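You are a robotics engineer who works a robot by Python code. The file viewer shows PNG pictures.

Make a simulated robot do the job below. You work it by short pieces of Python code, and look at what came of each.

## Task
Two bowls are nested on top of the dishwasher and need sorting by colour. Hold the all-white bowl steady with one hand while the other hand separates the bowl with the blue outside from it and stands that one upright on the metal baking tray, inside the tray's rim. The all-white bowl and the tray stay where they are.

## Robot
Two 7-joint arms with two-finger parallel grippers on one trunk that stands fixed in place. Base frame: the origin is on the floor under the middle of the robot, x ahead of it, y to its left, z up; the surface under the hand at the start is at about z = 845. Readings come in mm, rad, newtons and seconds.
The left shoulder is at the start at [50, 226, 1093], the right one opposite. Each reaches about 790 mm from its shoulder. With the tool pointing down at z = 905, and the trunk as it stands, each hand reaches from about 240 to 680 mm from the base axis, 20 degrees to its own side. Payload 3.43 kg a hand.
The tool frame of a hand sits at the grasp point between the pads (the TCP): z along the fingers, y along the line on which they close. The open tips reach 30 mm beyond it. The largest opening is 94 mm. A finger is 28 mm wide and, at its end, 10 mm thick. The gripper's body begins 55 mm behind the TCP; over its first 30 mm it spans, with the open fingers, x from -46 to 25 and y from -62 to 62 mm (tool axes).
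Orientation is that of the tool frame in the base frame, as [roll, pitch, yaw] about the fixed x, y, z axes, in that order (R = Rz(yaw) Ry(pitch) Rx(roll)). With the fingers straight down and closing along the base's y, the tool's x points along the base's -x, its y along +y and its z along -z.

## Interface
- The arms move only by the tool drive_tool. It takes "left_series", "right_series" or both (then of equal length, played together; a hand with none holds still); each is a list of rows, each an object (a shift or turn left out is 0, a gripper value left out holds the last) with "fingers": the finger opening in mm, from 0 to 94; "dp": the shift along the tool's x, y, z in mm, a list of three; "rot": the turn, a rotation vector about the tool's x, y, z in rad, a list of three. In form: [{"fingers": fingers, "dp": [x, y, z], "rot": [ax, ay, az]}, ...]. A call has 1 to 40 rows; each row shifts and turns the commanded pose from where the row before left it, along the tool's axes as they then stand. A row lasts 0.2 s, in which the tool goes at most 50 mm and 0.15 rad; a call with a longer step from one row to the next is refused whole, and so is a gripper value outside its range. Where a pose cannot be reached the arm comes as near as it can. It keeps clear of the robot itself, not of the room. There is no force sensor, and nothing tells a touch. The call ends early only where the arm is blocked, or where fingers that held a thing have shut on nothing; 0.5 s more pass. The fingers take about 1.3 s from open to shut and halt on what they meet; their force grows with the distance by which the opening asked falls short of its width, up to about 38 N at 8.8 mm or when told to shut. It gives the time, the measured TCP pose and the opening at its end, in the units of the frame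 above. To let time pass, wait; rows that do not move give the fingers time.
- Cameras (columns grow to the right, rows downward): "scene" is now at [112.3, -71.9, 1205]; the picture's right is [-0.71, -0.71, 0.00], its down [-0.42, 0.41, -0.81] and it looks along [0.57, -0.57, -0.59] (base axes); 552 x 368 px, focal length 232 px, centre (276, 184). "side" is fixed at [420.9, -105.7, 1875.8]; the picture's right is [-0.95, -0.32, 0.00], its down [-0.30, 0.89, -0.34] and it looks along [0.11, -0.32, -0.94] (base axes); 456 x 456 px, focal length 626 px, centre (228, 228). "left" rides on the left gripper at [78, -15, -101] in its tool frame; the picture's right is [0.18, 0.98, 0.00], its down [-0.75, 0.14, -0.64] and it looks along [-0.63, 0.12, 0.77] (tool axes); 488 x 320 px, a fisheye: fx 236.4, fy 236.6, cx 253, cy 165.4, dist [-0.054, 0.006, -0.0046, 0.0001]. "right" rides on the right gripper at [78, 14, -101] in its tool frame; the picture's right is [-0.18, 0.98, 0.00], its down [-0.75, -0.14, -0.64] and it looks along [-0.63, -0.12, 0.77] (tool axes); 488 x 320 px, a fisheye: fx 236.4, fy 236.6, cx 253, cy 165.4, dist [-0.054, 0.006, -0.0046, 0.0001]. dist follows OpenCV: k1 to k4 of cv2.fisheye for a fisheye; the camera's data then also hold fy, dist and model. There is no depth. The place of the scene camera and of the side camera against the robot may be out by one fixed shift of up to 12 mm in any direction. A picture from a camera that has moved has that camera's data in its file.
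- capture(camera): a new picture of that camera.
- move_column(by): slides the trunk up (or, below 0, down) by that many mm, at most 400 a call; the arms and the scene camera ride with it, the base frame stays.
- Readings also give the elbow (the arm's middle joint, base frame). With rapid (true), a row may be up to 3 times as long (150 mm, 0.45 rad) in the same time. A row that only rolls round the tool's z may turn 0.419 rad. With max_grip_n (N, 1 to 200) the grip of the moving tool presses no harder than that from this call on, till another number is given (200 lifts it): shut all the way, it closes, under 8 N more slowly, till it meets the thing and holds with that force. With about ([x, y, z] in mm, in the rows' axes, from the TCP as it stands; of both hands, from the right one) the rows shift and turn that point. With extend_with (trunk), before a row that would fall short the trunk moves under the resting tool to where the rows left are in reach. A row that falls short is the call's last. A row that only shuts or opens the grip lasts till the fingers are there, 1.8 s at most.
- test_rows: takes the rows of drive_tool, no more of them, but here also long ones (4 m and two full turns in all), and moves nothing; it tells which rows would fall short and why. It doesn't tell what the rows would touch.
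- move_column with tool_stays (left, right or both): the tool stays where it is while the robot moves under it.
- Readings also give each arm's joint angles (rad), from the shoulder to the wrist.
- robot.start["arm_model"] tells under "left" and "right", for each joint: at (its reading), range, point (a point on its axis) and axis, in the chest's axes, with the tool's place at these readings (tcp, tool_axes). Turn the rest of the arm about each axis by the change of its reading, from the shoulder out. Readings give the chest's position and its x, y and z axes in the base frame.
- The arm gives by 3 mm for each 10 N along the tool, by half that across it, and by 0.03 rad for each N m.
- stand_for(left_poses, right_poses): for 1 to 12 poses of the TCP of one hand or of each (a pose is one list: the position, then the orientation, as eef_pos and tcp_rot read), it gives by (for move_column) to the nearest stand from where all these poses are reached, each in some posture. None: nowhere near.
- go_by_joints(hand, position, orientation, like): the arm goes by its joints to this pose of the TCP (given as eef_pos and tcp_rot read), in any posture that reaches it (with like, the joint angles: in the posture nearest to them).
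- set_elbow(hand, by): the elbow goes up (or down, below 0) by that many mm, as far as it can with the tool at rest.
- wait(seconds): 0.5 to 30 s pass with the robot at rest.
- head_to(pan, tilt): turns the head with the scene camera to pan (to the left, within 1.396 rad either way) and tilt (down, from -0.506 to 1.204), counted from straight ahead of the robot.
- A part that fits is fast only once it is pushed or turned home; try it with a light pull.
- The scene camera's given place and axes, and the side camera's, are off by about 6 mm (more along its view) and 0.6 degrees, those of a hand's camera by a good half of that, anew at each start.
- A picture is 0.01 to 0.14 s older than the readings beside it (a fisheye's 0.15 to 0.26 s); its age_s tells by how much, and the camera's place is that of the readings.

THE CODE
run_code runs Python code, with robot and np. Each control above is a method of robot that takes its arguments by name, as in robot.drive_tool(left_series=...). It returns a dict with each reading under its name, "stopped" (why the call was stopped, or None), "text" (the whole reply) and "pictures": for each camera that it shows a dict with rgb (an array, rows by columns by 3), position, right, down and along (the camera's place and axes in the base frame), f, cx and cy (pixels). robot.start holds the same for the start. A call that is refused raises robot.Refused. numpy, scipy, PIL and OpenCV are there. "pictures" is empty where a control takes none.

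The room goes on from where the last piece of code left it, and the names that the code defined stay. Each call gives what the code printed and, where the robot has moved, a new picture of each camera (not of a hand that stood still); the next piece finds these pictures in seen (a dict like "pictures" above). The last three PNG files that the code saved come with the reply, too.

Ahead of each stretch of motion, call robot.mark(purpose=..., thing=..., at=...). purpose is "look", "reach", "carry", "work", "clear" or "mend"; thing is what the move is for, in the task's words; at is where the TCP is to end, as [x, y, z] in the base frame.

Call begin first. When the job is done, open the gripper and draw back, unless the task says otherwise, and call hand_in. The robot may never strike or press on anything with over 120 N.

Request:
begin()

```text
The code runs in /workdir/runs/start0.
time_s: 0.0
left_eef_pos: [346.4, -29.6, 1194.8]
left_tcp_rot: [-3.14, 0.0, -3.139]
left_finger_gap: 94.1
left_joint angles: [2.135, 0.093, -1.274, 1.375, -1.042, 1.972, -1.66]
left_elbow: [302.5, 236.2, 1262.8]
right_eef_pos: [377.3, -438.2, 1151.4]
right_tcp_rot: [-3.141, 0.0, 3.141]
right_finger_gap: 94.1
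right_joint angles: [-0.141, 2.173, 0.393, 1.511, -0.974, 1.787, -2.971]
right_elbow: [92.9, -473.2, 1266.7]
trunk travel left (down, up): [-121.0, 146.0]
chest position: [0.5, 0.6, 1092.4]
chest axes: [[1.0, 0.0, 0.0], [0.0, 1.0, 0.0], [0.0, 0.0, 1.0]]
head pan, tilt: [-0.782, 0.628]
at 0 s; pictures: scene, right, left, side
```

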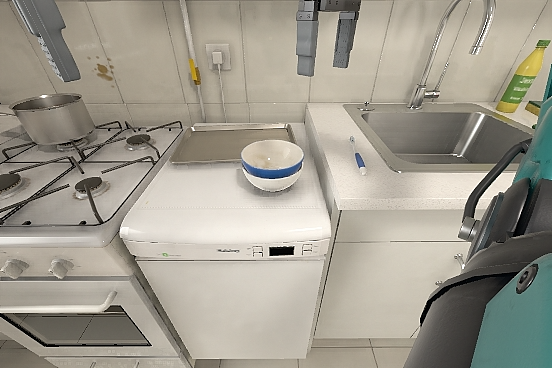

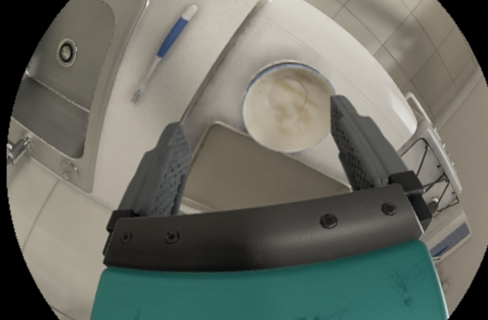

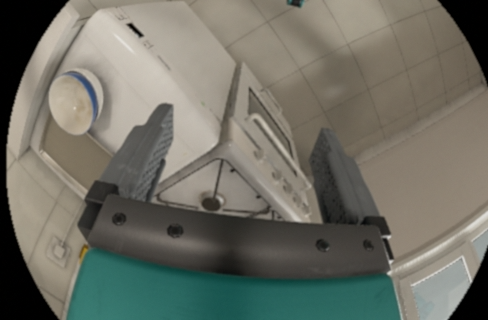

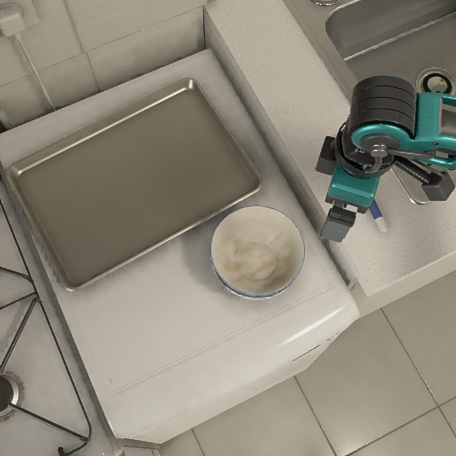

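```python
import cv2, json
from PIL import Image
S=robot.start
print(S.keys())
print(S['text'])
for k,p in S['pictures'].items():
    print(k,{a:b for a,b in p.items() if a!='rgb'})
print(S['arm_model'])
def zoom(p,box,s,name):
    im=Image.fromarray(np.array(p['rgb']).astype('uint8')).crop(box)
    im=im.resize((im.width*s,im.height*s),Image.BICUBIC); im.save(name)
P=S['pictures']
zoom(P['scene'],(210,110,330,210),8,'a.png')
zoom(P['side'],(190,190,330,320),7,'b.png')
zoom(P['left'],(20,40,150,170),7,'c.png')
```

```text
dict_keys(['stopped', 'text', 'time_s', 'left_eef_pos', 'left_tcp_rot', 'left_finger_gap', 'left_joint angles', 'left_elbow', 'right_eef_pos', 'right_tcp_rot', 'right_finger_gap', 'right_joint angles', 'right_elbow', 'trunk travel left (down, up)', 'chest position', 'chest axes', 'head pan, tilt', 'pictures', 'arm_model'])
time_s: 0.0
left_eef_pos: [346.4, -29.6, 1194.8]
left_tcp_rot: [-3.14, 0.0, -3.139]
left_finger_gap: 94.1
left_joint angles: [2.135, 0.093, -1.274, 1.375, -1.042, 1.972, -1.66]
left_elbow: [302.5, 236.2, 1262.8]
right_eef_pos: [377.3, -438.2, 1151.4]
right_tcp_rot: [-3.141, 0.0, 3.141]
right_finger_gap: 94.1
right_joint angles: [-0.141, 2.173, 0.393, 1.511, -0.974, 1.787, -2.971]
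right_elbow: [92.9, -473.2, 1266.7]
trunk travel left (down, up): [-121.0, 146.0]
chest position: [0.5, 0.6, 1092.4]
chest axes: [[1.0, 0.0, 0.0], [0.0, 1.0, 0.0], [0.0, 0.0, 1.0]]
head pan, tilt: [-0.782, 0.628]
scene {'position': array([ 112.3,  -71.9, 1205. ]), 'right': array([-0.7053, -0.709 ,  0.    ]), 'down': array([-0.4165,  0.4143, -0.8093]), 'along': array([ 0.5737, -0.5707, -0.5875]), 'f': 232.0, 'cx': 276.0, 'cy': 184.0, 'age_s': 0.033}
right {'position': array([ 299.7, -424.6, 1252.5]), 'right': array([1.825e-01, 9.832e-01, 5.000e-04]), 'down': array([ 0.753 , -0.1402,  0.6429]), 'along': array([ 0.6322, -0.1169, -0.7659]), 'f': 236.4, 'cx': 253.0, 'cy': 165.4, 'fy': 236.6, 'dist': array([-0.054 ,  0.006 , -0.0046,  0.0001]), 'model': 'fisheye', 'age_s': 0.183}
left {'position': array([ 270.2,  -42.6, 1296.1]), 'right': array([-0.185 ,  0.9827, -0.0018]), 'down': array([0.7531, 0.143 , 0.6421]), 'along': array([ 0.6313,  0.1174, -0.7666]), 'f': 236.4, 'cx': 253.0, 'cy': 165.4, 'fy': 236.6, 'dist': array([-0.054 ,  0.006 , -0.0046,  0.0001]), 'model': 'fisheye', 'age_s': 0.171}
side {'position': array([ 420.9, -105.7, 1875.8]), 'right': array([-0.9481, -0.3181,  0.    ]), 'down': array([-0.2994,  0.8925, -0.3374]), 'along': array([ 0.1073, -0.3199, -0.9414]), 'f': 626.4, 'cx': 228.0, 'cy': 228.0, 'age_s': 0.024}
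{'left': {'at': [2.13436, 0.09268, -1.27461, 1.37497, -1.04179, 1.97205, -1.66051], 'range': [[-1.15192, 2.96706], [-0.40143, 2.56563], [-2.56563, 2.56563], [0.03491, 2.51327], [-2.86234, 2.86234], [-2.00713, 2.00713], [-3.00197, 3.00197]], 'point': [[50.0, 161.2, 0.0], [50.0, 225.6, 0.0], [126.7, 234.1, 48.5], [304.1, 234.7, 167.5], [328.9, 154.0, 213.6], [345.7, -29.1, 292.0], [345.7, -29.2, 237.0]], 'axis': [[0.0, -1.0, 0.0], [-0.5342, 0.0, 0.8454], [-0.8417, -0.0926, -0.5319], [0.5338, -0.2906, -0.7941], [-0.0843, 0.9161, -0.3919], [0.9958, 0.0917, 0.0003], [-0.0004, 0.0014, 1.0]], 'slides': [False, False, False, False, False, False, False], 'tcp': [345.8, -29.4, 102.0], 'tool_axes': [[-1.0, -0.0021, -0.0004], [-0.0021, 1.0, -0.0014], [0.0004, -0.0014, -1.0]]}, 'right': {'at': [-0.14155, 2.17259, 0.39287, 1.51163, -0.97372, 1.78722, -2.96985], 'range': [[-1.15192, 2.96706], [-0.40143, 2.56563], [-2.56563, 2.56563], [0.03491, 2.51327], [-2.86234, 2.86234], [-2.00713, 2.00713], [-3.00197, 3.00197]], 'point': [[50.0, -161.2, 0.0], [50.0, -225.6, 0.0], [57.3, -300.8, 51.1], [93.4, -471.7, 173.9], [184.4, -472.7, 205.1], [376.8, -439.2, 248.1], [376.8, -439.2, 193.1]], 'axis': [[0.0, -1.0, 0.0], [-0.99, 0.0, 0.1411], [0.0798, -0.8243, 0.5604], [-0.2716, 0.523, 0.8079], [0.9621, 0.1675, 0.215], [-0.1716, 0.9852, 0.0005], [0.0002, 0.0006, -1.0]], 'slides': [False, False, False, False, False, False, False], 'tcp': [376.8, -439.1, 58.1], 'tool_axes': [[-1.0, -0.0007, -0.0002], [-0.0007, 1.0, 0.0006], [0.0002, 0.0006, -1.0]]}}
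at 0 s; pictures: a.png, b.png, c.png
```

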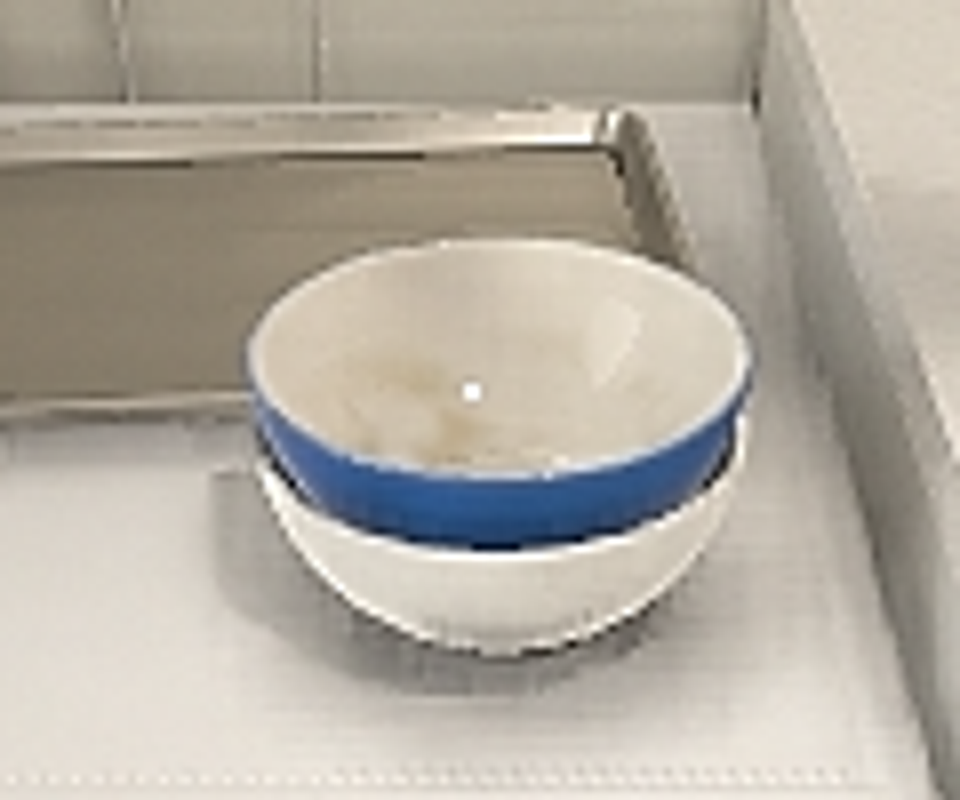

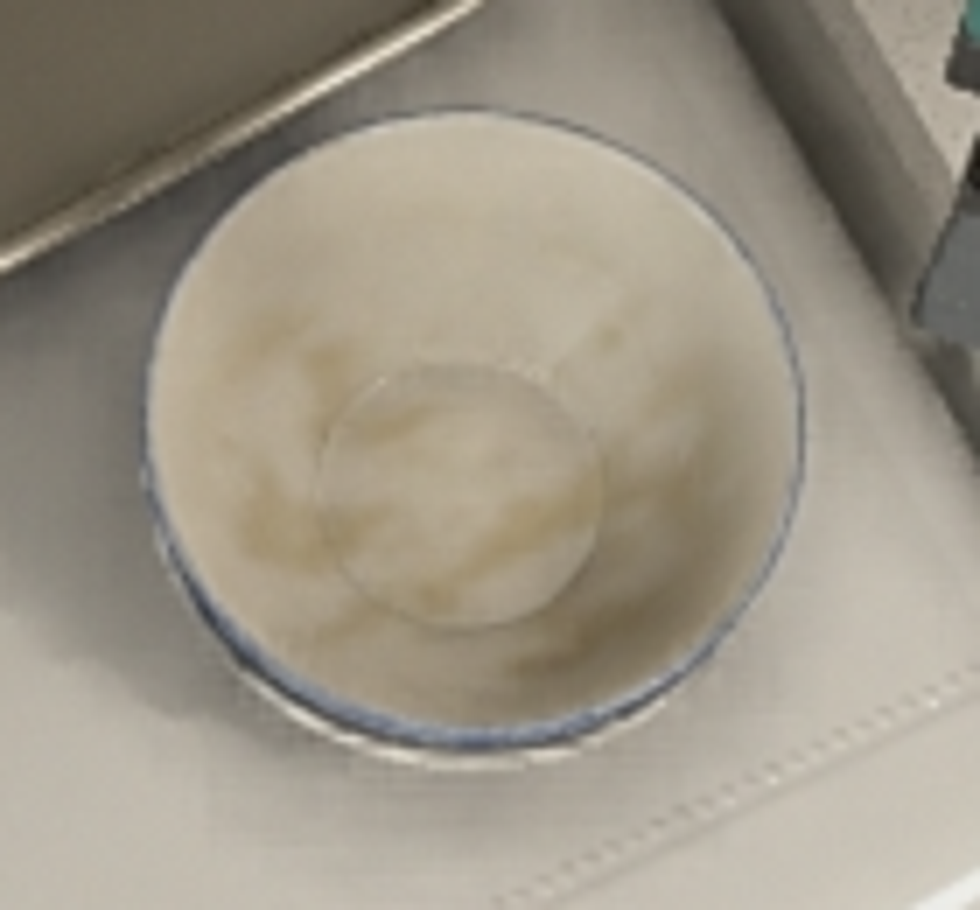

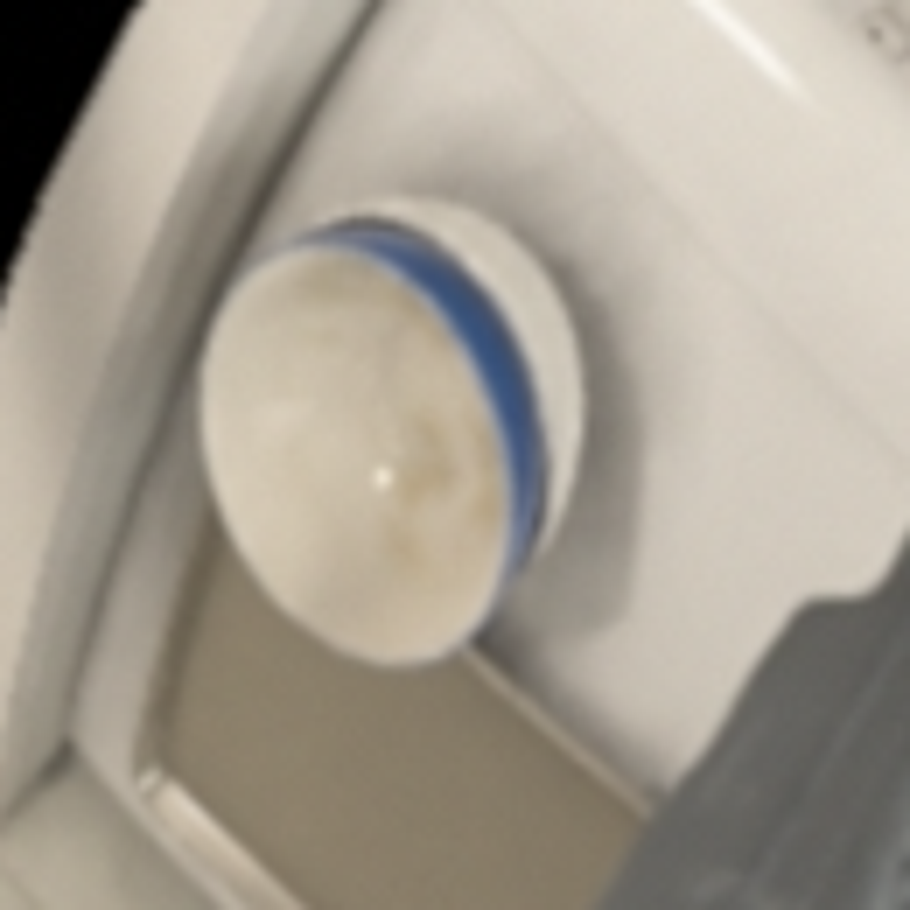

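```python
from scipy.optimize import least_squares
from scipy.spatial.transform import Rotation as Rot
def proj(p,X):
    X=np.atleast_2d(np.array(X,float))-p['position']
    x=X@p['right'];y=X@p['down'];z=X@p['along']
    if p.get('model')=='fisheye':
        r=np.hypot(x,y);th=np.arctan2(r,z);k=p['dist']
        td=th*(1+k[0]*th**2+k[1]*th**4+k[2]*th**6+k[3]*th**8)
        return np.c_[p['cx']+p['f']*td*x/r,p['cy']+p['fy']*td*y/r]
    return np.c_[p['cx']+p['f']*x/z,p['cy']+p['f']*y/z]
def ray(p,u,v):
    x=(u-p['cx'])/p['f'];y=(v-p['cy'])/p.get('fy',p['f'])
    if p.get('model')=='fisheye':
        td=np.hypot(x,y);th=td;k=p['dist']
        for i in range(30): th=td/(1+k[0]*th**2+k[1]*th**4+k[2]*th**6+k[3]*th**8)
        d=np.array([np.sin(th)*x/td,np.sin(th)*y/td,np.cos(th)])
    else: d=np.array([x,y,1.])
    d=d[0]*p['right']+d[1]*p['down']+d[2]*p['along'];return d/np.linalg.norm(d)
def onz(p,u,v,z):
    d=ray(p,u,v);return p['position']+d*(z-p['position'][2])/d[2]
zoom(P['right'],(225,45,355,175),7,'a.png')
zoom(P['side'],(0,0,456,456),2,'b.png')
zoom(P['scene'],(100,70,400,300),4,'c.png')
```

```text
at 0 s; pictures: a.png, b.png, c.png
```

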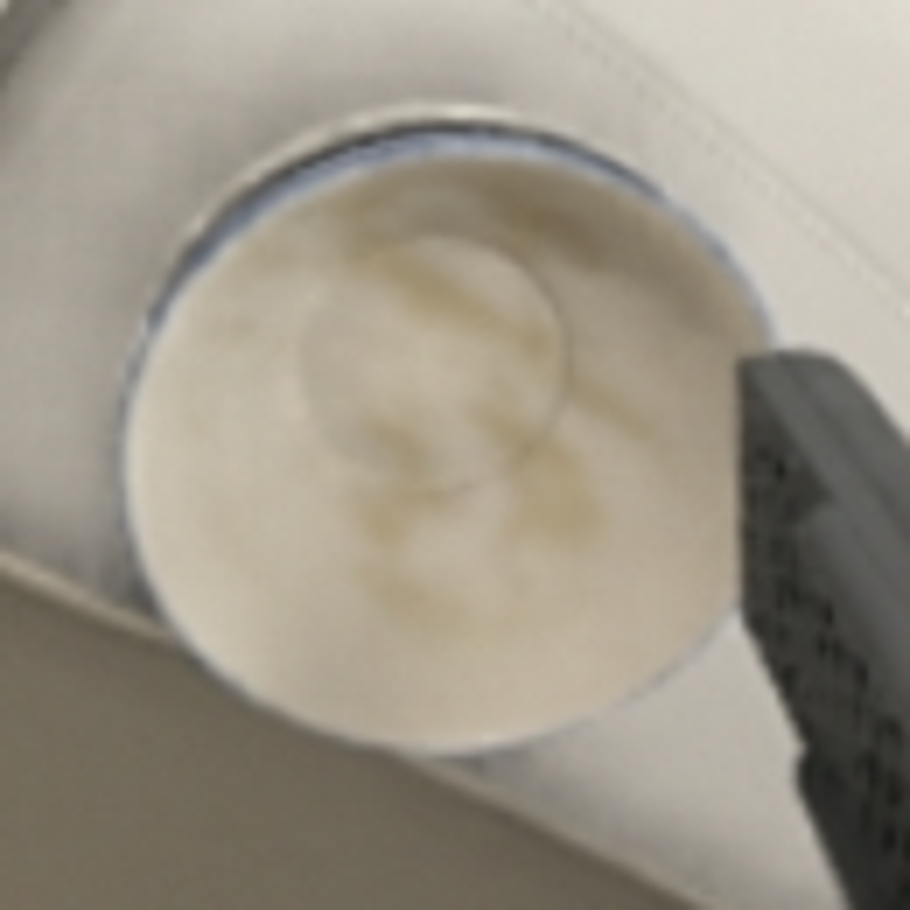

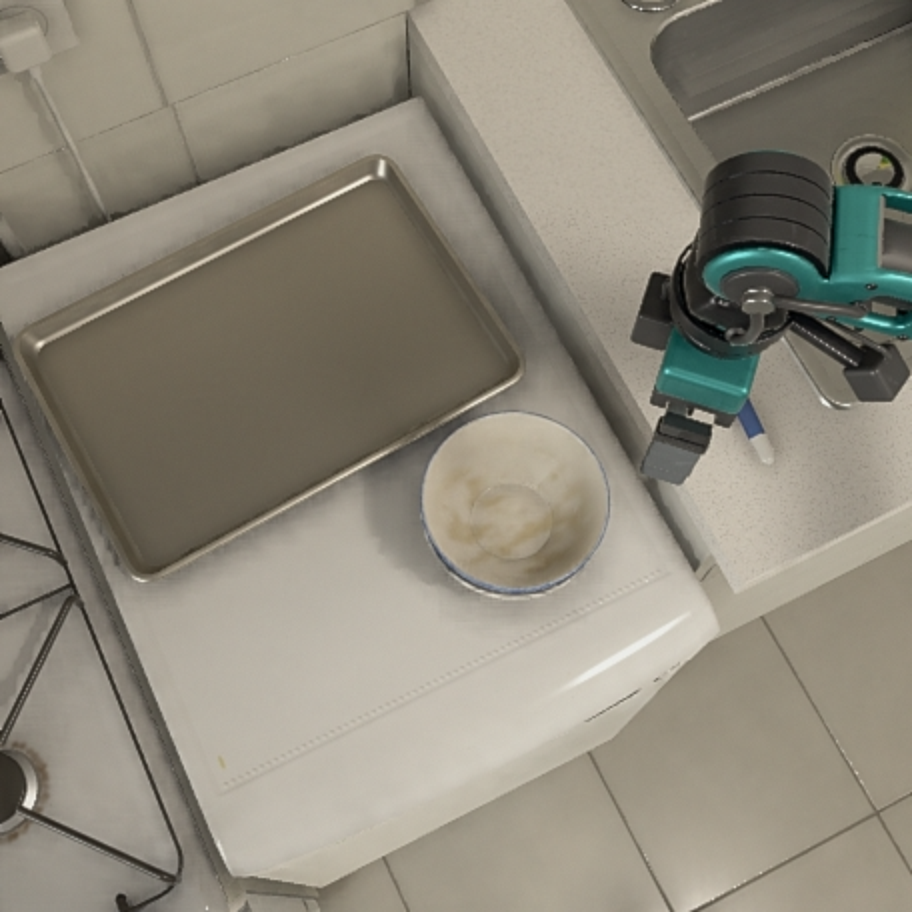

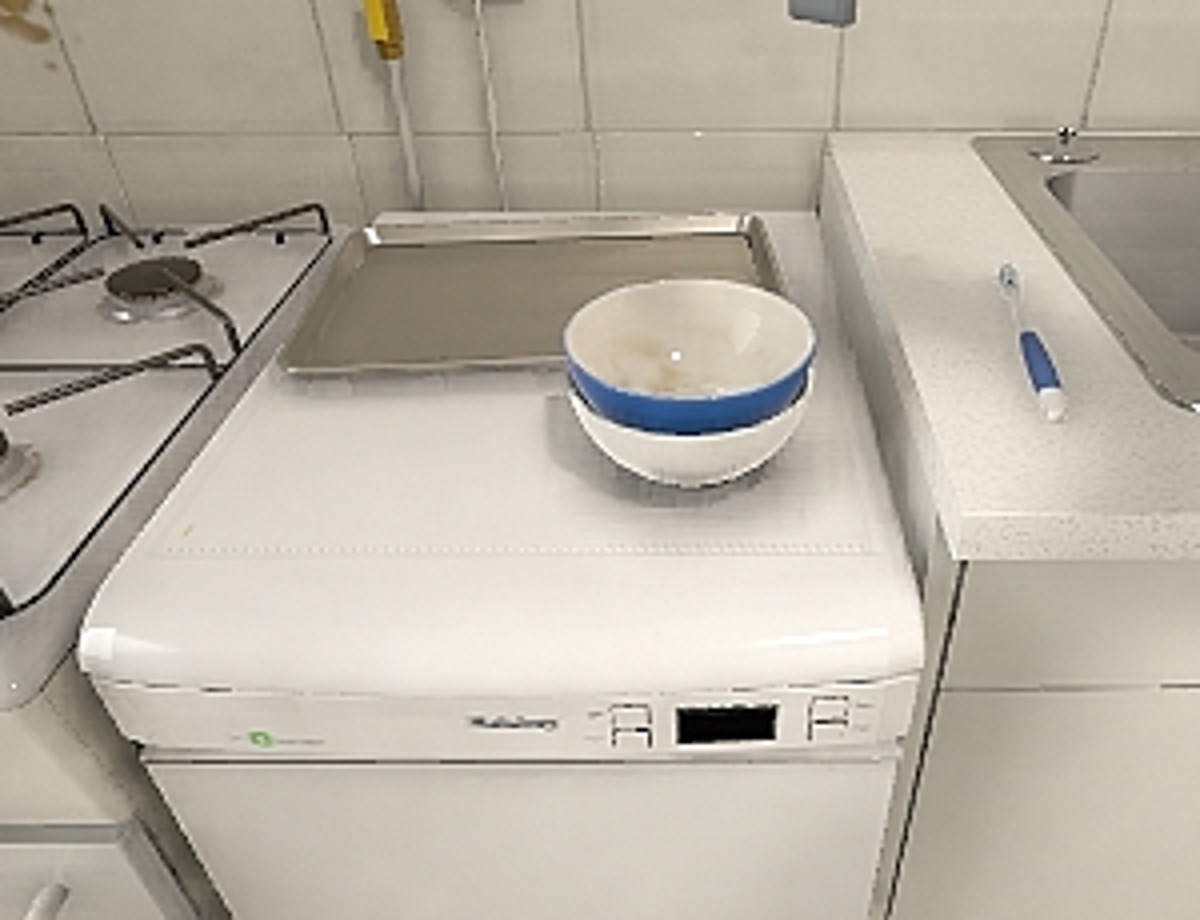

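```python
def cv(pts,o,s): return np.array(pts,float)/s+np.array(o)   # continuous coords (pixel edge origin)
rim={'scene':cv([(247,362),(270,310),(330,270),(410,245),(500,238),(590,246),(670,272),(730,315),(753,362),(735,405),(680,443),(600,469),(510,478),(420,472),(335,448),(272,405)],(210,110),8),
'side':cv([(470,106),(600,133),(715,205),(785,320),(805,430),(775,565),(700,660),(600,718),(480,738),(350,712),(240,640),(170,535),(146,430),(170,300),(245,190),(350,125)],(190,190),7),
'left':cv([(330,240),(390,262),(450,325),(495,405),(516,500),(505,585),(460,648),(400,666),(330,645),(260,580),(215,490),(200,390),(215,315),(265,258)],(20,40),7),
'right':cv([(470,146),(580,165),(690,225),(765,320),(730,620),(630,695),(530,738),(430,753),(320,735),(210,670),(145,570),(124,460),(145,350),(210,255),(330,175)],(225,45),7)}
th=np.linspace(0,2*np.pi,1440)
def circ(c,r,tx=0,ty=0):
    X=np.c_[r*np.cos(th),r*np.sin(th),0*th]
    return Rot.from_rotvec([tx,ty,0]).apply(X)+c
def dist(p,X,pts):
    q=proj(p,X); cen=q.mean(0)
    out=[]
    for a in pts:
        d=np.linalg.norm(q-a,axis=1);i=d.argmin();j=(i+1)%len(q);j=j if np.linalg.norm(q[j]-q[i])>1e-9 else 1
        t=q[j]-q[i];t/=np.linalg.norm(t);out.append(t[0]*(a-q[i])[1]-t[1]*(a-q[i])[0])
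    return np.array(out)
for off in (0,-0.5):
  for cams in (['scene','side','left','right'],['left','right'],['scene','side'],['scene','right']):
    f=lambda v:np.concatenate([dist(P[k],circ(v[:3],v[3]),rim[k]+off) for k in cams])
    r=least_squares(f,[430,-400,940,75]);print(off,cams,r.x.round(1),np.sqrt((r.fun**2).mean()).round(2))
for k in rim:
    f=lambda v:dist(P[k],circ(v[:3],76),rim[k])
    r=least_squares(f,[430,-400,940]);print(k,r.x.round(1),np.sqrt((r.fun**2).mean()).round(2))
    f=lambda v:dist(P[k],circ(v[:3],76,v[3],v[4]),rim[k])
    r=least_squares(f,[430,-400,940,0,0]);print('  tilt',r.x.round(3),np.sqrt((r.fun**2).mean()).round(2))
```

```text
0 ['scene', 'side', 'left', 'right'] [ 469.1 -401.8  942.3   73.7] 2.02
0 ['left', 'right'] [ 467.6 -397.1  944.1   73.2] 1.24
0 ['scene', 'side'] [ 470.7 -407.4  938.6   74.5] 1.36
0 ['scene', 'right'] [ 461.6 -399.   947.9   71.6] 1.47
-0.5 ['scene', 'side', 'left', 'right'] [ 469.2 -402.4  942.3   73.7] 2.0
-0.5 ['left', 'right'] [ 466.2 -397.8  944.6   73. ] 1.21
-0.5 ['scene', 'side'] [ 471.8 -407.5  939.5   74.4] 1.26
-0.5 ['scene', 'right'] [ 460.7 -399.3  948.8   71.4] 1.06
scene [ 474.5 -420.5  933.1] 0.27
  tilt [ 4.73000e+02 -4.19078e+02  9.34251e+02  1.70000e-02 -6.00000e-03] 0.14
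side [ 473.1 -412.6  917. ] 0.22
  tilt [ 4.73044e+02 -4.13175e+02  9.15033e+02 -1.00000e-02 -2.70000e-02] 0.16
left [ 479.6 -408.7  933. ] 0.16
  tilt [ 4.79328e+02 -4.08275e+02  9.33424e+02  4.00000e-03 -1.00000e-03] 0.15
right [ 473.  -396.1  930.2] 0.38
  tilt [ 4.73370e+02 -3.95901e+02  9.29138e+02 -1.40000e-02 -1.30000e-02] 0.35
at 0 s; pictures: none, as the robot has not moved
```

```python
from PIL import ImageDraw
def pose(r,h): return np.array(r[h+'_eef_pos'],float),Rot.from_euler('xyz',r[h+'_tcp_rot']).as_matrix()
def tips(r,h):
    p,R=pose(r,h);g=r[h+'_finger_gap']/2;out=[]
    for s in(-1,1):
        out.append(np.array([[-14,s*g,30],[14,s*g,30],[14,s*(g+10),30],[-14,s*(g+10),30],[-14,s*g,30]])@R.T+p)
    return out
def zoomo(p,box,s,name,curves=(),cols=('red','lime','yellow','cyan','magenta','orange')):
    im=Image.fromarray(np.array(p['rgb']).astype('uint8')).crop(box)
    im=im.resize((im.width*s,im.height*s),Image.BICUBIC);d=ImageDraw.Draw(im)
    for i,c in enumerate(curves):
        q=(proj(p,c)-np.array(box[:2]))*s
        d.line([tuple(a) for a in q],fill=cols[i%len(cols)],width=1)
    if name: im.save(name)
    return im
a=zoomo(P['scene'],(280,0,380,90),7,None,tips(S,'right'));b=zoomo(P['scene'],(10,0,110,90),7,None,tips(S,'left'))
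im=Image.new('RGB',(1400,630));im.paste(b,(0,0));im.paste(a,(700,0));im.save('a.png')
zoomo(P['side'],(300,150,400,260),8,'b.png',tips(S,'right'))
a=zoomo(P['right'],(90,70,430,240),4,None,tips(S,'right'));b=zoomo(P['left'],(70,70,410,240),4,None,tips(S,'left'))
im=Image.new('RGB',(1360,1360));im.paste(a,(0,0));im.paste(b,(0,680));im.save('c.png')
```

```text
at 0 s; pictures: a.png, b.png, c.png
```

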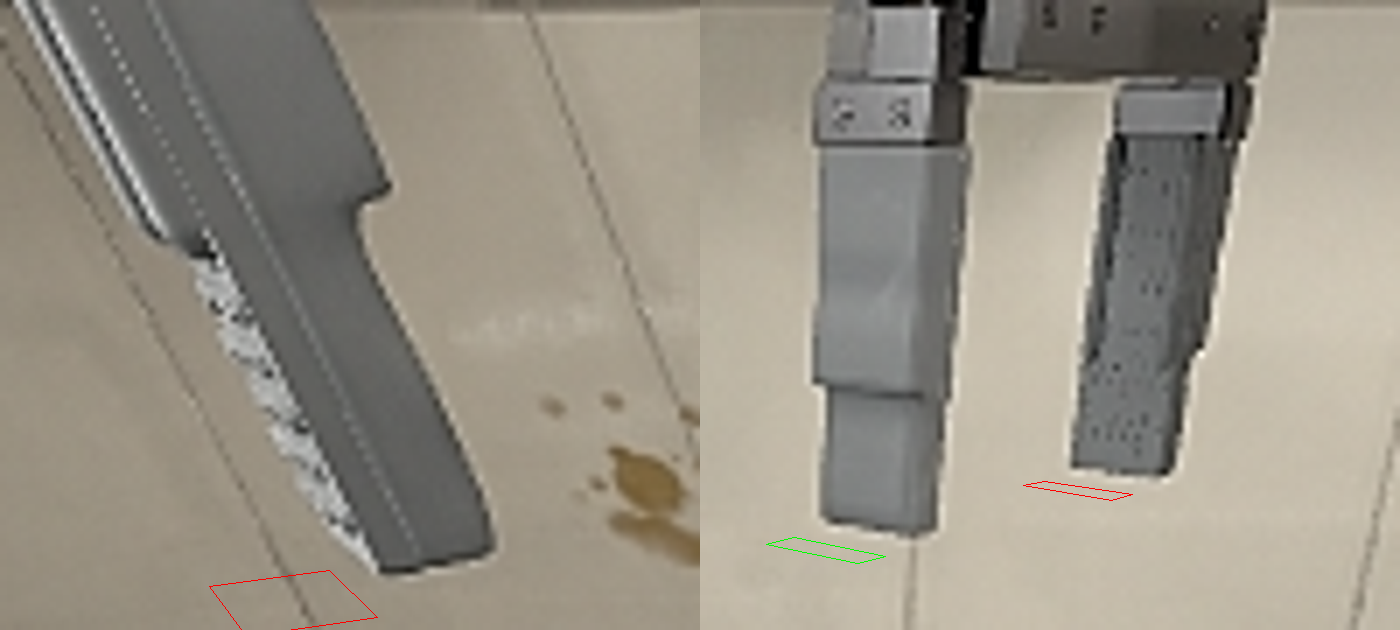

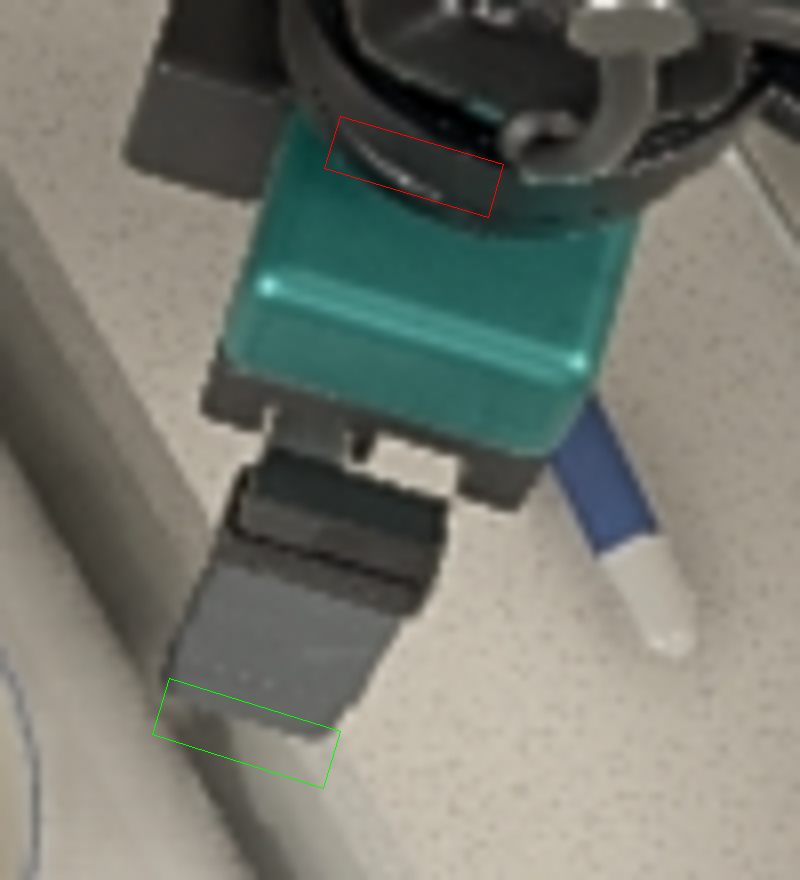

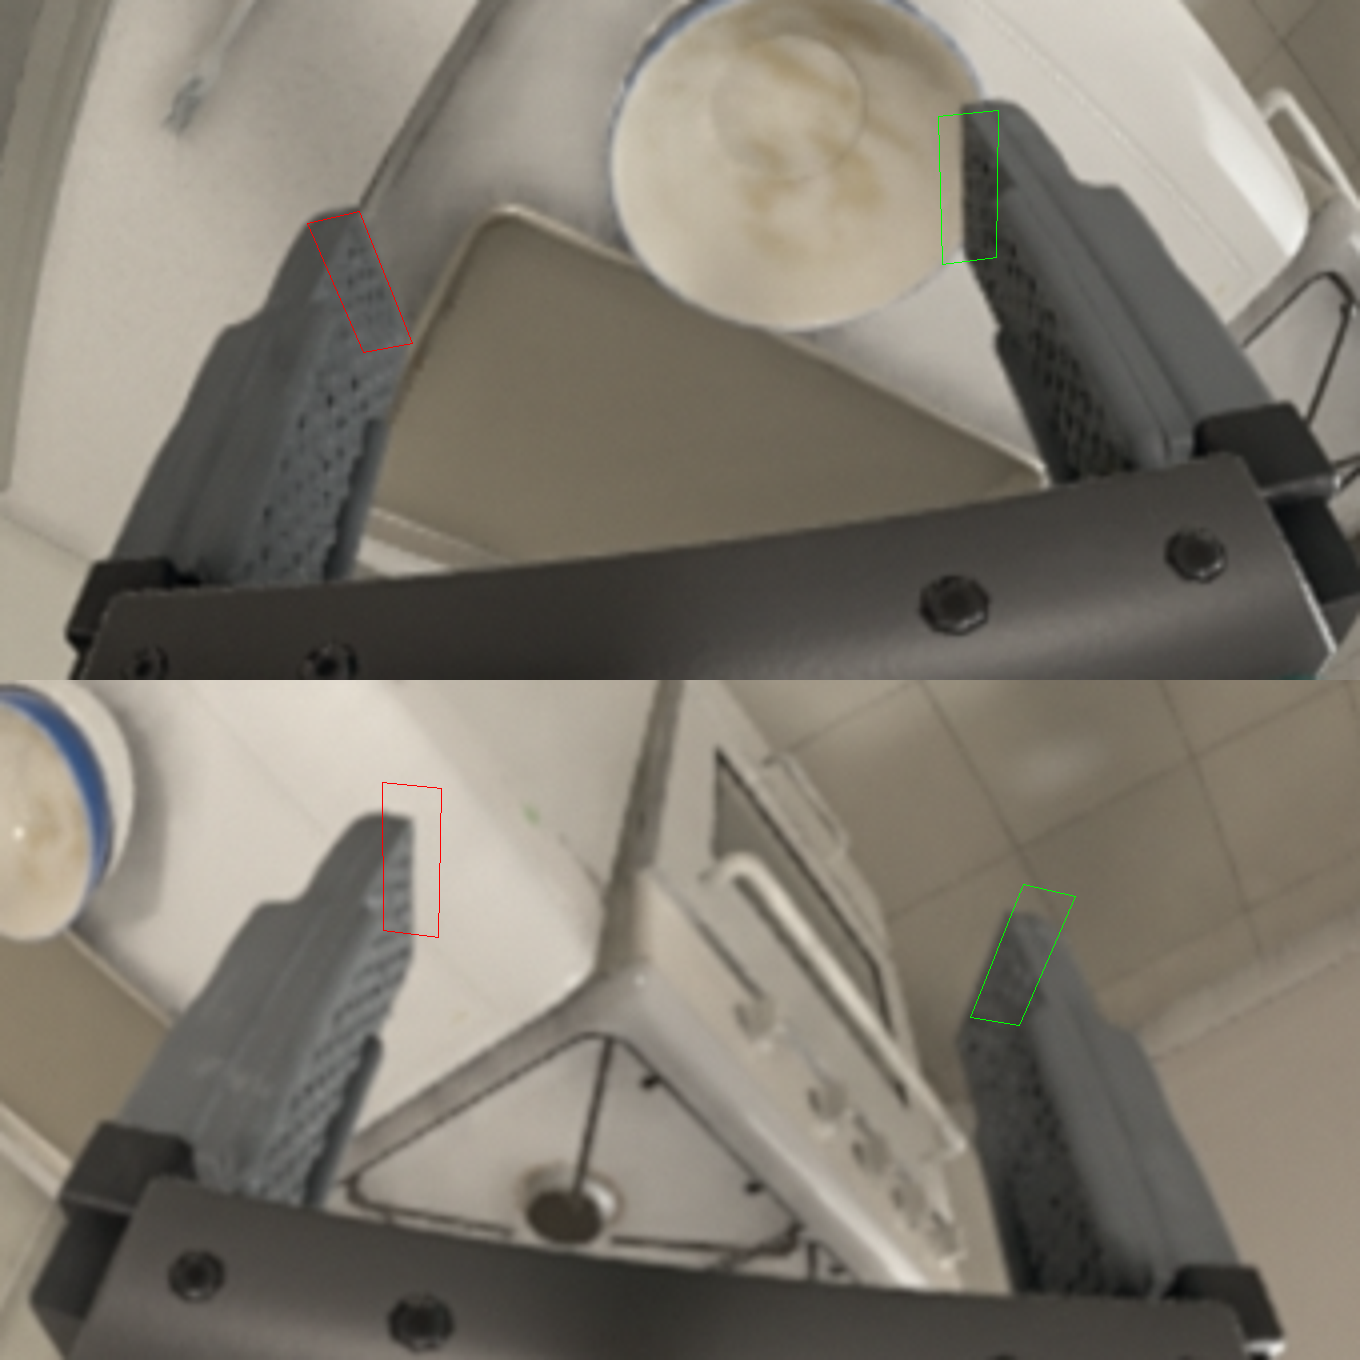

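```python
zoom(P['right'],(40,0,300,230),5,'a.png')
zoom(P['left'],(10,0,270,230),5,'b.png')
zoom(P['scene'],(160,90,400,270),6,'c.png')
```

```text
at 0 s; pictures: a.png, b.png, c.png
```

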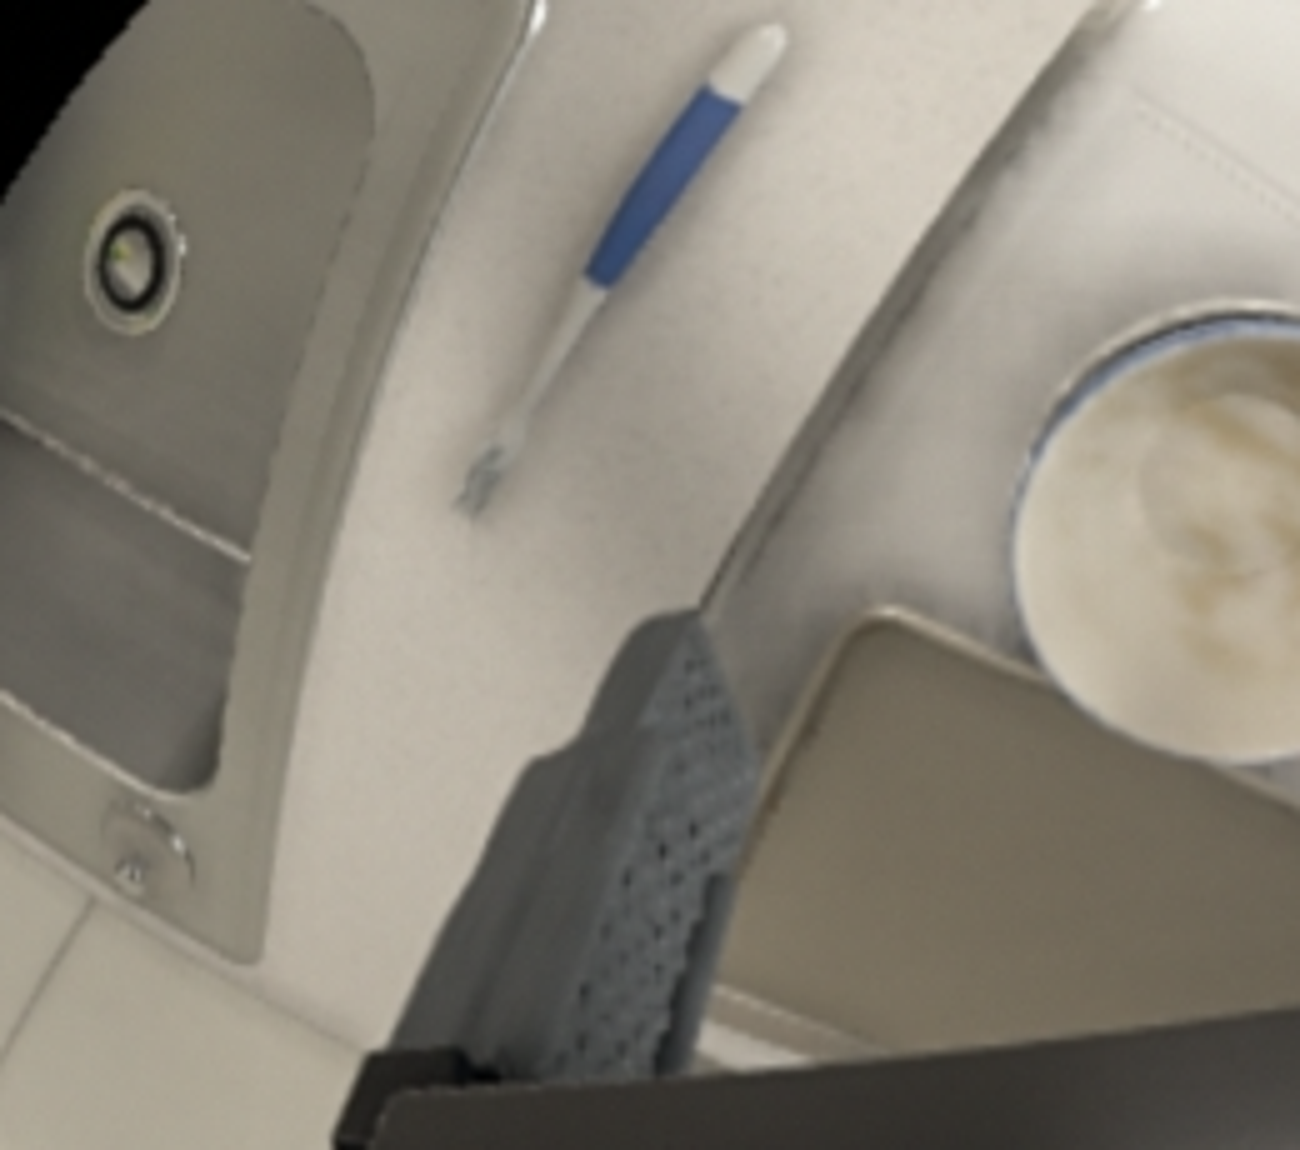

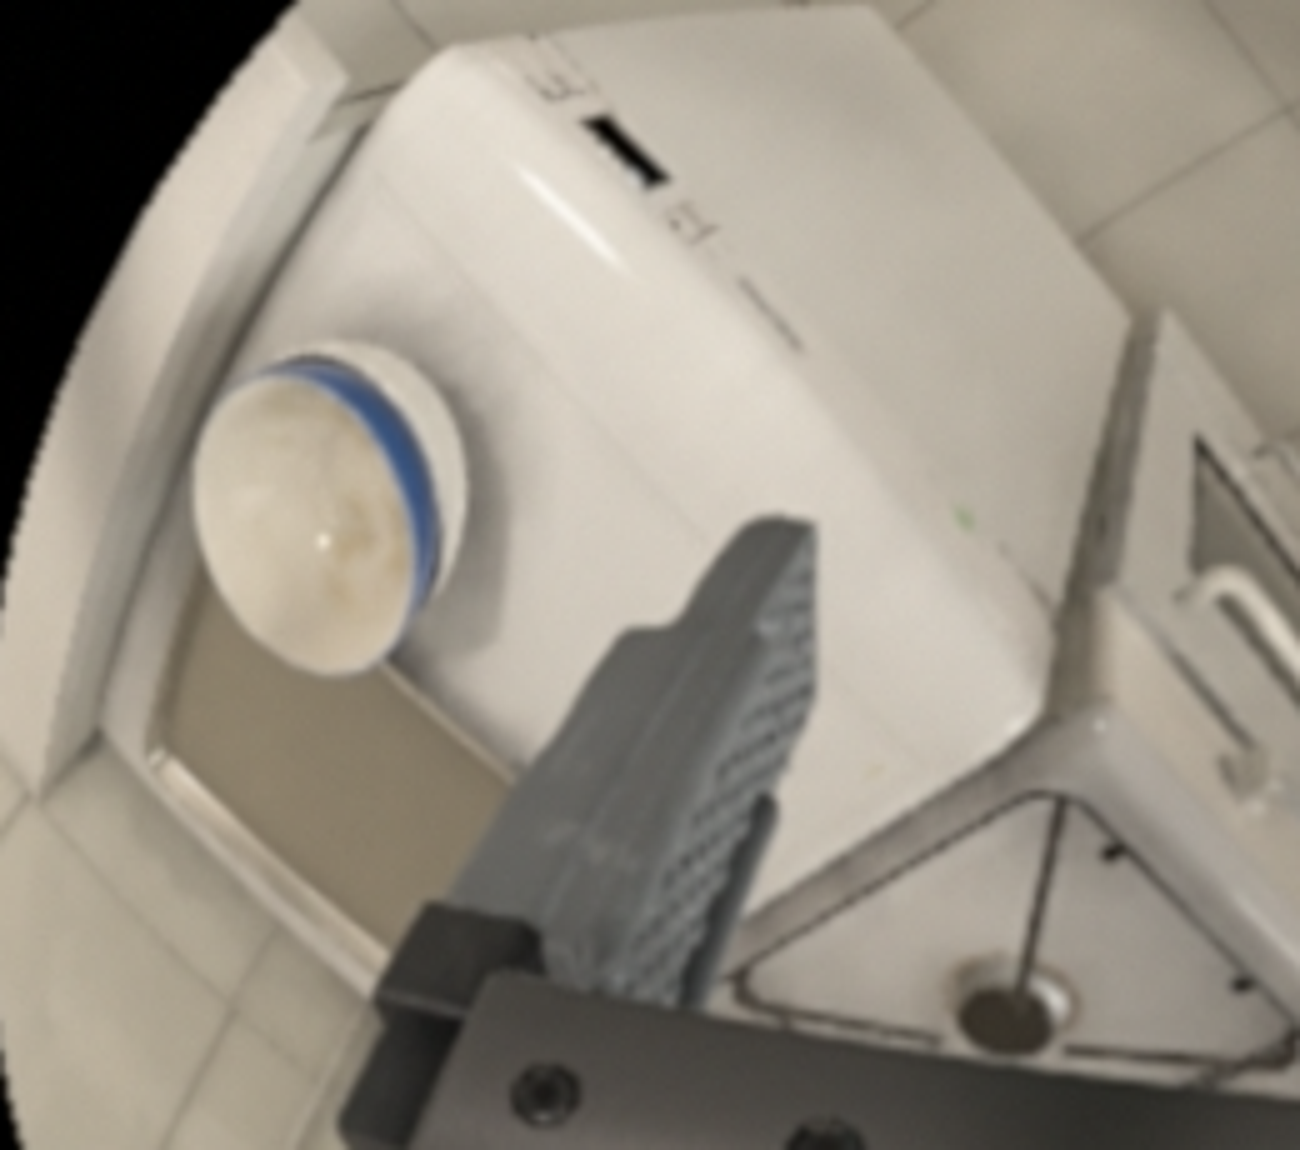

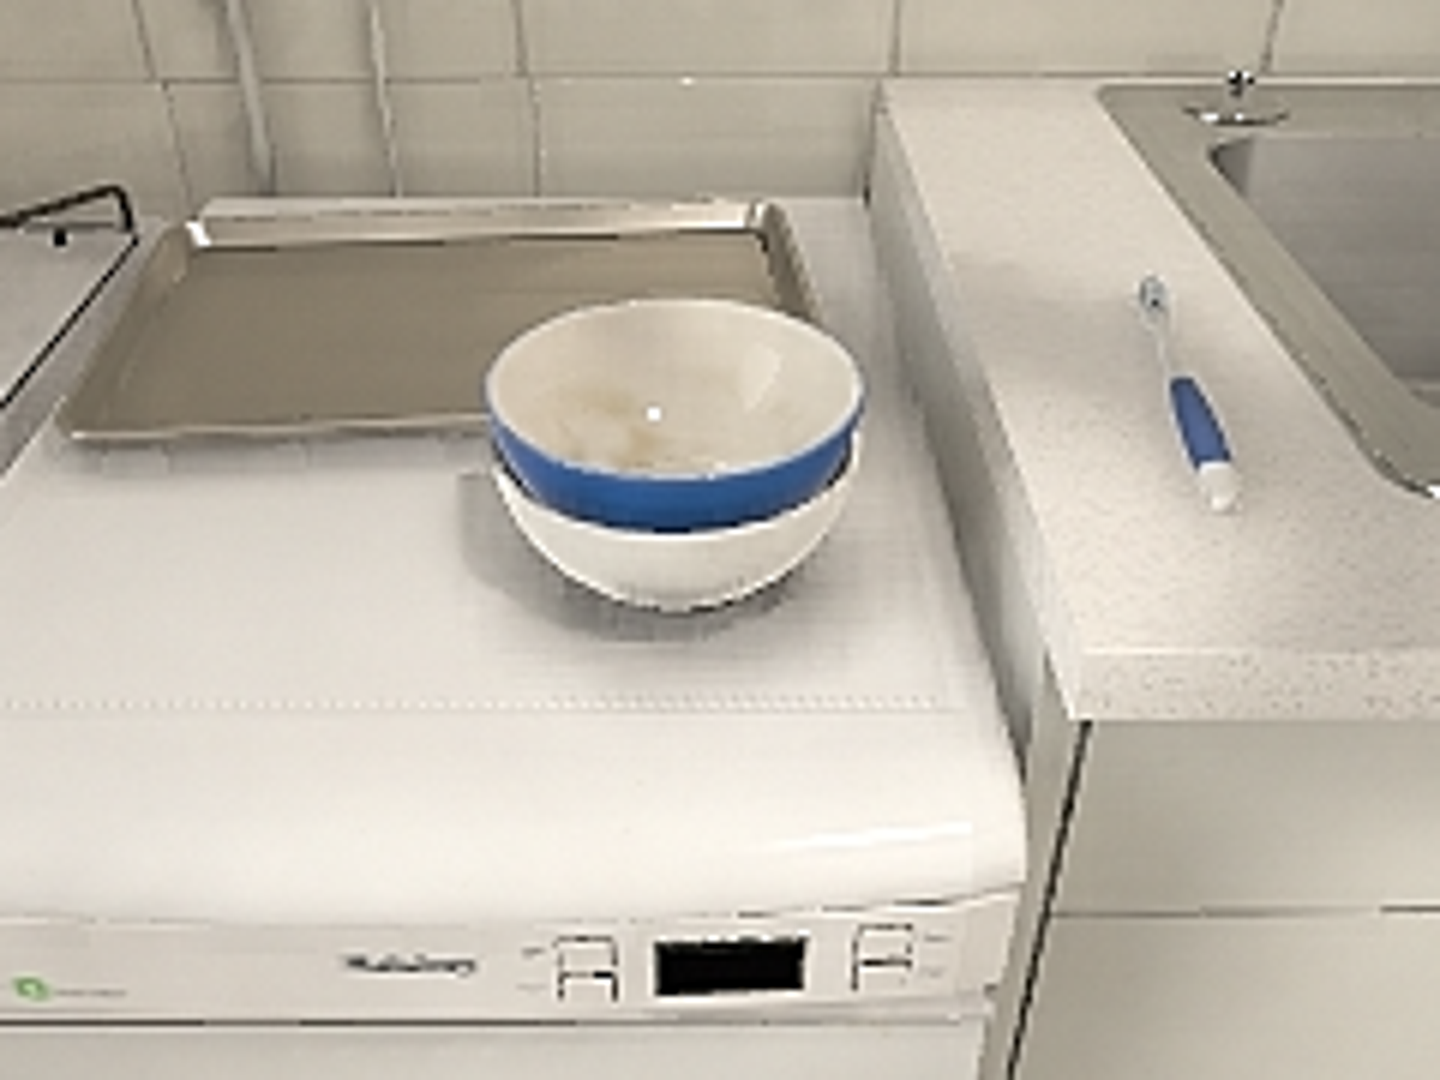

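```python
CN=['scene','side','left','right']
def corr(p,k,c,r=None):
    # c: 6 params, shift & rotation in the camera's own axes
    A=np.c_[p['right'],p['down'],p['along']]
    q=dict(p);q['position']=p['position']+A@c[:3]
    B=A@Rot.from_rotvec(c[3:]).as_matrix()
    q['right'],q['down'],q['along']=B.T
    return q
sc6=lambda u,v:cv([(u,v)],(160,90),6)[0]; sc4=lambda u,v:cv([(u,v)],(100,70),4)[0]
sd2=lambda u,v:cv([(u,v)],(0,0),2)[0]; r5=lambda u,v:cv([(u,v)],(40,0),5)[0]; l5=lambda u,v:cv([(u,v)],(10,0),5)[0]
r4=lambda u,v:cv([(u,v)],(90,70),4)[0]; l4=lambda u,v:cv([(u,v-680)],(70,70),4)[0]
V={k+'0':(k,P[k]) for k in CN}   # views
LM={'brushA':{'scene0':sc6(1214,463),'right0':r5(724,96),'side0':cv([(627,543)],(300,150),8)[0]},
'brushB':{'scene0':sc6(1183,380),'right0':r5(598,281)},
'drain':{'right0':r5(131,263),'side0':sd2(872,169)},
'stain':{'scene0':sc4(189,530),'side0':sd2(222,762),'left0':l5(877,769),'right0':r4(1220,290)},
'logo':{'scene0':sc6(32,989),'left0':l5(963,517)},
'disp':{'scene0':sc6(730,966),'left0':l5(626,152)},
'cback':{'scene0':sc6(882,86),'left0':l5(38,797),'side0':sd2(409,14)},
'dback':{'scene0':sc6(866,199),'left0':l5(102,730),'side0':sd2(421,98)},
'cfront':{'scene0':sc6(1072,652),'left0':l5(312,92),'side0':sd2(735,592)},
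'trayNR':{'right0':r5(880,606),'side0':sd2(524,371)},
'trayNL':{'scene0':sc6(64,434),'side0':sd2(141,581)},
'trayFR':{'scene0':sc6(774,202),'side0':sd2(382,155),'left0':l5(143,765)},
'trayFL':{'scene0':sc6(180,222),'side0':sd2(17,337)},
}
def W(r,h,t): p,R=pose(r,h);return p+R@np.array(t,float)
s7r=lambda u,v:cv([(u-700,v)],(280,0),7)[0]; s7l=lambda u,v:cv([(u,v)],(10,0),7)[0]
# known: view, reading, hand, (sx, sy, outer), px, sigma
KN=[('right0',S,'right',(1,-1,0),r4(360,207),1),('right0',S,'right',(-1,-1,0),r4(408,340),2),('right0',S,'right',(1,1,0),r4(962,106),1),('right0',S,'right',(-1,1,0),r4(964,250),1),
('left0',S,'left',(1,-1,0),l4(412,818),1),('left0',S,'left',(-1,-1,0),l4(413,962),1),('left0',S,'left',(1,1,0),l4(1008,910),1),('left0',S,'left',(-1,1,0),l4(957,1043),1),
('scene0',S,'right',(-1,1,1),s7r(822,522),1),('scene0',S,'right',(1,1,0),s7r(938,530),1),('scene0',S,'right',(-1,-1,0),s7r(1071,467),1),('scene0',S,'right',(1,-1,1),s7r(1175,472),1),
('scene0',S,'left',(1,-1,0),s7l(380,575),1.5),('scene0',S,'left',(1,-1,1),s7l(497,550),1.5)]
BR={k+'0':rim[k] for k in CN}
# white rim: outer edge from above, top edge from the scene camera
WR={'side0':cv([(480,773),(380,757),(300,724),(570,758)],(190,190),7),
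    'right0':cv([(440,101),(340,117),(260,162),(200,222),(520,110)],(225,45),7)}
WI={'scene0':cv([(510,550),(420,543),(340,520),(290,490),(600,541),(670,516),(720,478)],(210,110),8),
    'right0':cv([(440,120),(340,139),(260,183),(200,243),(520,127)],(225,45),7),
    'left0':cv([(370,216),(430,240),(490,305),(535,390),(549,470),(540,540)],(20,40),7),
    'side0':cv([(480,753),(380,740),(300,706),(240,662)],(190,190),7)}
BB={'side0':cv([(460,363),(560,400),(603,490),(565,588),(465,630),(360,592),(318,495),(355,402)],(190,190),7),
    'right0':cv([(440,236),(530,272),(570,360),(530,452),(440,492),(340,455),(300,365),(340,270)],(225,45),7)}
def tri(obs,cams):
    A=np.zeros((3,3));b=np.zeros(3)
    for v,px in obs.items():
        p=cams[v];d=ray(p,*px);M=np.eye(3)-np.outer(d,d);A+=M;b+=M@p['position']
    return np.linalg.solve(A,b)
def BA(x0=None):
    names=list(LM)
    if x0 is None: x0=np.r_[np.zeros(24),469,-402,942,74, 469,-402,918,74,70, 880,31, 13.5,30,9]
    x0=np.r_[x0[:38],np.concatenate([tri(LM[n],{v:V[v][1] for v in V}) for n in names])]
    def f(x):
        C={k:x[6*i:6*i+6] for i,k in enumerate(CN)};cams={v:corr(p,k,C[k]) for v,(k,p) in V.items()}
        R=[]
        for k in CN:
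            R+=list(C[k][:3]/(8 if k in('scene','side') else 3));R+=list(C[k][3:]/np.radians(.6 if k in('scene','side') else .35))
        w,L,T=x[35:38];R+=[(w-14)/.7,(L-30)/.7,(T-10)/1.5]
        for v,r,h,(sx,sy,o),px,s in KN: R+=list((proj(cams[v],W(r,h,[sx*w,sy*(r[h+'_finger_gap']/2+o*T),L]))[0]-px)/s)
        for v in BR:R+=list(dist(cams[v],circ(x[24:27],x[27]),BR[v])/.6)
        for v in WR:R+=list(dist(cams[v],circ(x[28:31]-[0,0,1.5],x[31]),WR[v])/.7)
        for v in WI:R+=list(dist(cams[v],circ(x[28:31],x[32]),WI[v])/.7)
        for v in BB:R+=list(dist(cams[v],circ([x[24],x[25],x[33]],x[34]),BB[v])/1.)
        R+=list((x[28:30]-x[24:26])/1.5)
        for i,n in enumerate(names):
            for v,px in LM[n].items():R+=list((proj(cams[v],x[38+3*i:41+3*i])[0]-px)/.9)
        return np.array(R)
    r=least_squares(f,x0,loss='soft_l1',x_scale='jac');x=r.x
    sd=np.sqrt(np.diag(np.linalg.inv(r.jac.T@r.jac)))
    print('rms',np.sqrt((r.fun**2).mean()).round(2),'max',abs(r.fun).max().round(1))
    for i,k in enumerate(CN):print(k,x[6*i:6*i+3].round(1),np.degrees(x[6*i+3:6*i+6]).round(2))
    print('blue',x[24:28].round(1),sd[24:28].round(1),'white',x[28:33].round(1),sd[28:33].round(1),'bottom',x[33:35].round(1),'finger',x[35:38].round(1))
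    for i,n in enumerate(names):print(n,x[38+3*i:41+3*i].round(1))
    return x
X=BA()
def CC(p,k): i=CN.index(k);return corr(p,k,X[6*i:6*i+6])
```

```text
rms 0.54 max 1.9
scene [-12.6   6.7   0.6] [ 0.19 -0.08  0.1 ]
side [-8.6  3.9 -2. ] [-0.18  0.4  -0.47]
left [ 3.8 -4.2  2.2] [ 0.11 -0.14  0.05]
right [-2.   0.7  5.1] [-0.04  0.01  0.08]
blue [ 471.4 -399.   936.8   74.2] [1.3 1.1 1.7 0.4] white [ 471.1 -399.   913.7   76.3   72.8] [1.5 1.2 2.  0.9 0.9] bottom [876.9  33.9] finger [13.6 29.7  9.6]
brushA [ 301.8 -521.3  918.2]
brushB [ 344.5 -574.7  917.9]
drain [ 237.8 -928.7  741.5]
stain [ 630.2 -140.5  844.2]
logo [ 523.6 -116.4  771.5]
disp [ 343.5 -300.1  780.4]
cback [ 713.6 -829.   908. ]
dback [ 688.3 -785.4  846.8]
cfront [ 282.8 -391.2  911.5]
trayNR [ 503.9 -536.2  861.7]
trayNL [ 747.6 -254.2  857.6]
trayFR [ 696.3 -701.6  866.4]
trayFL [ 938.3 -420.6  863.6]
at 0 s; pictures: none, as the robot has not moved
```

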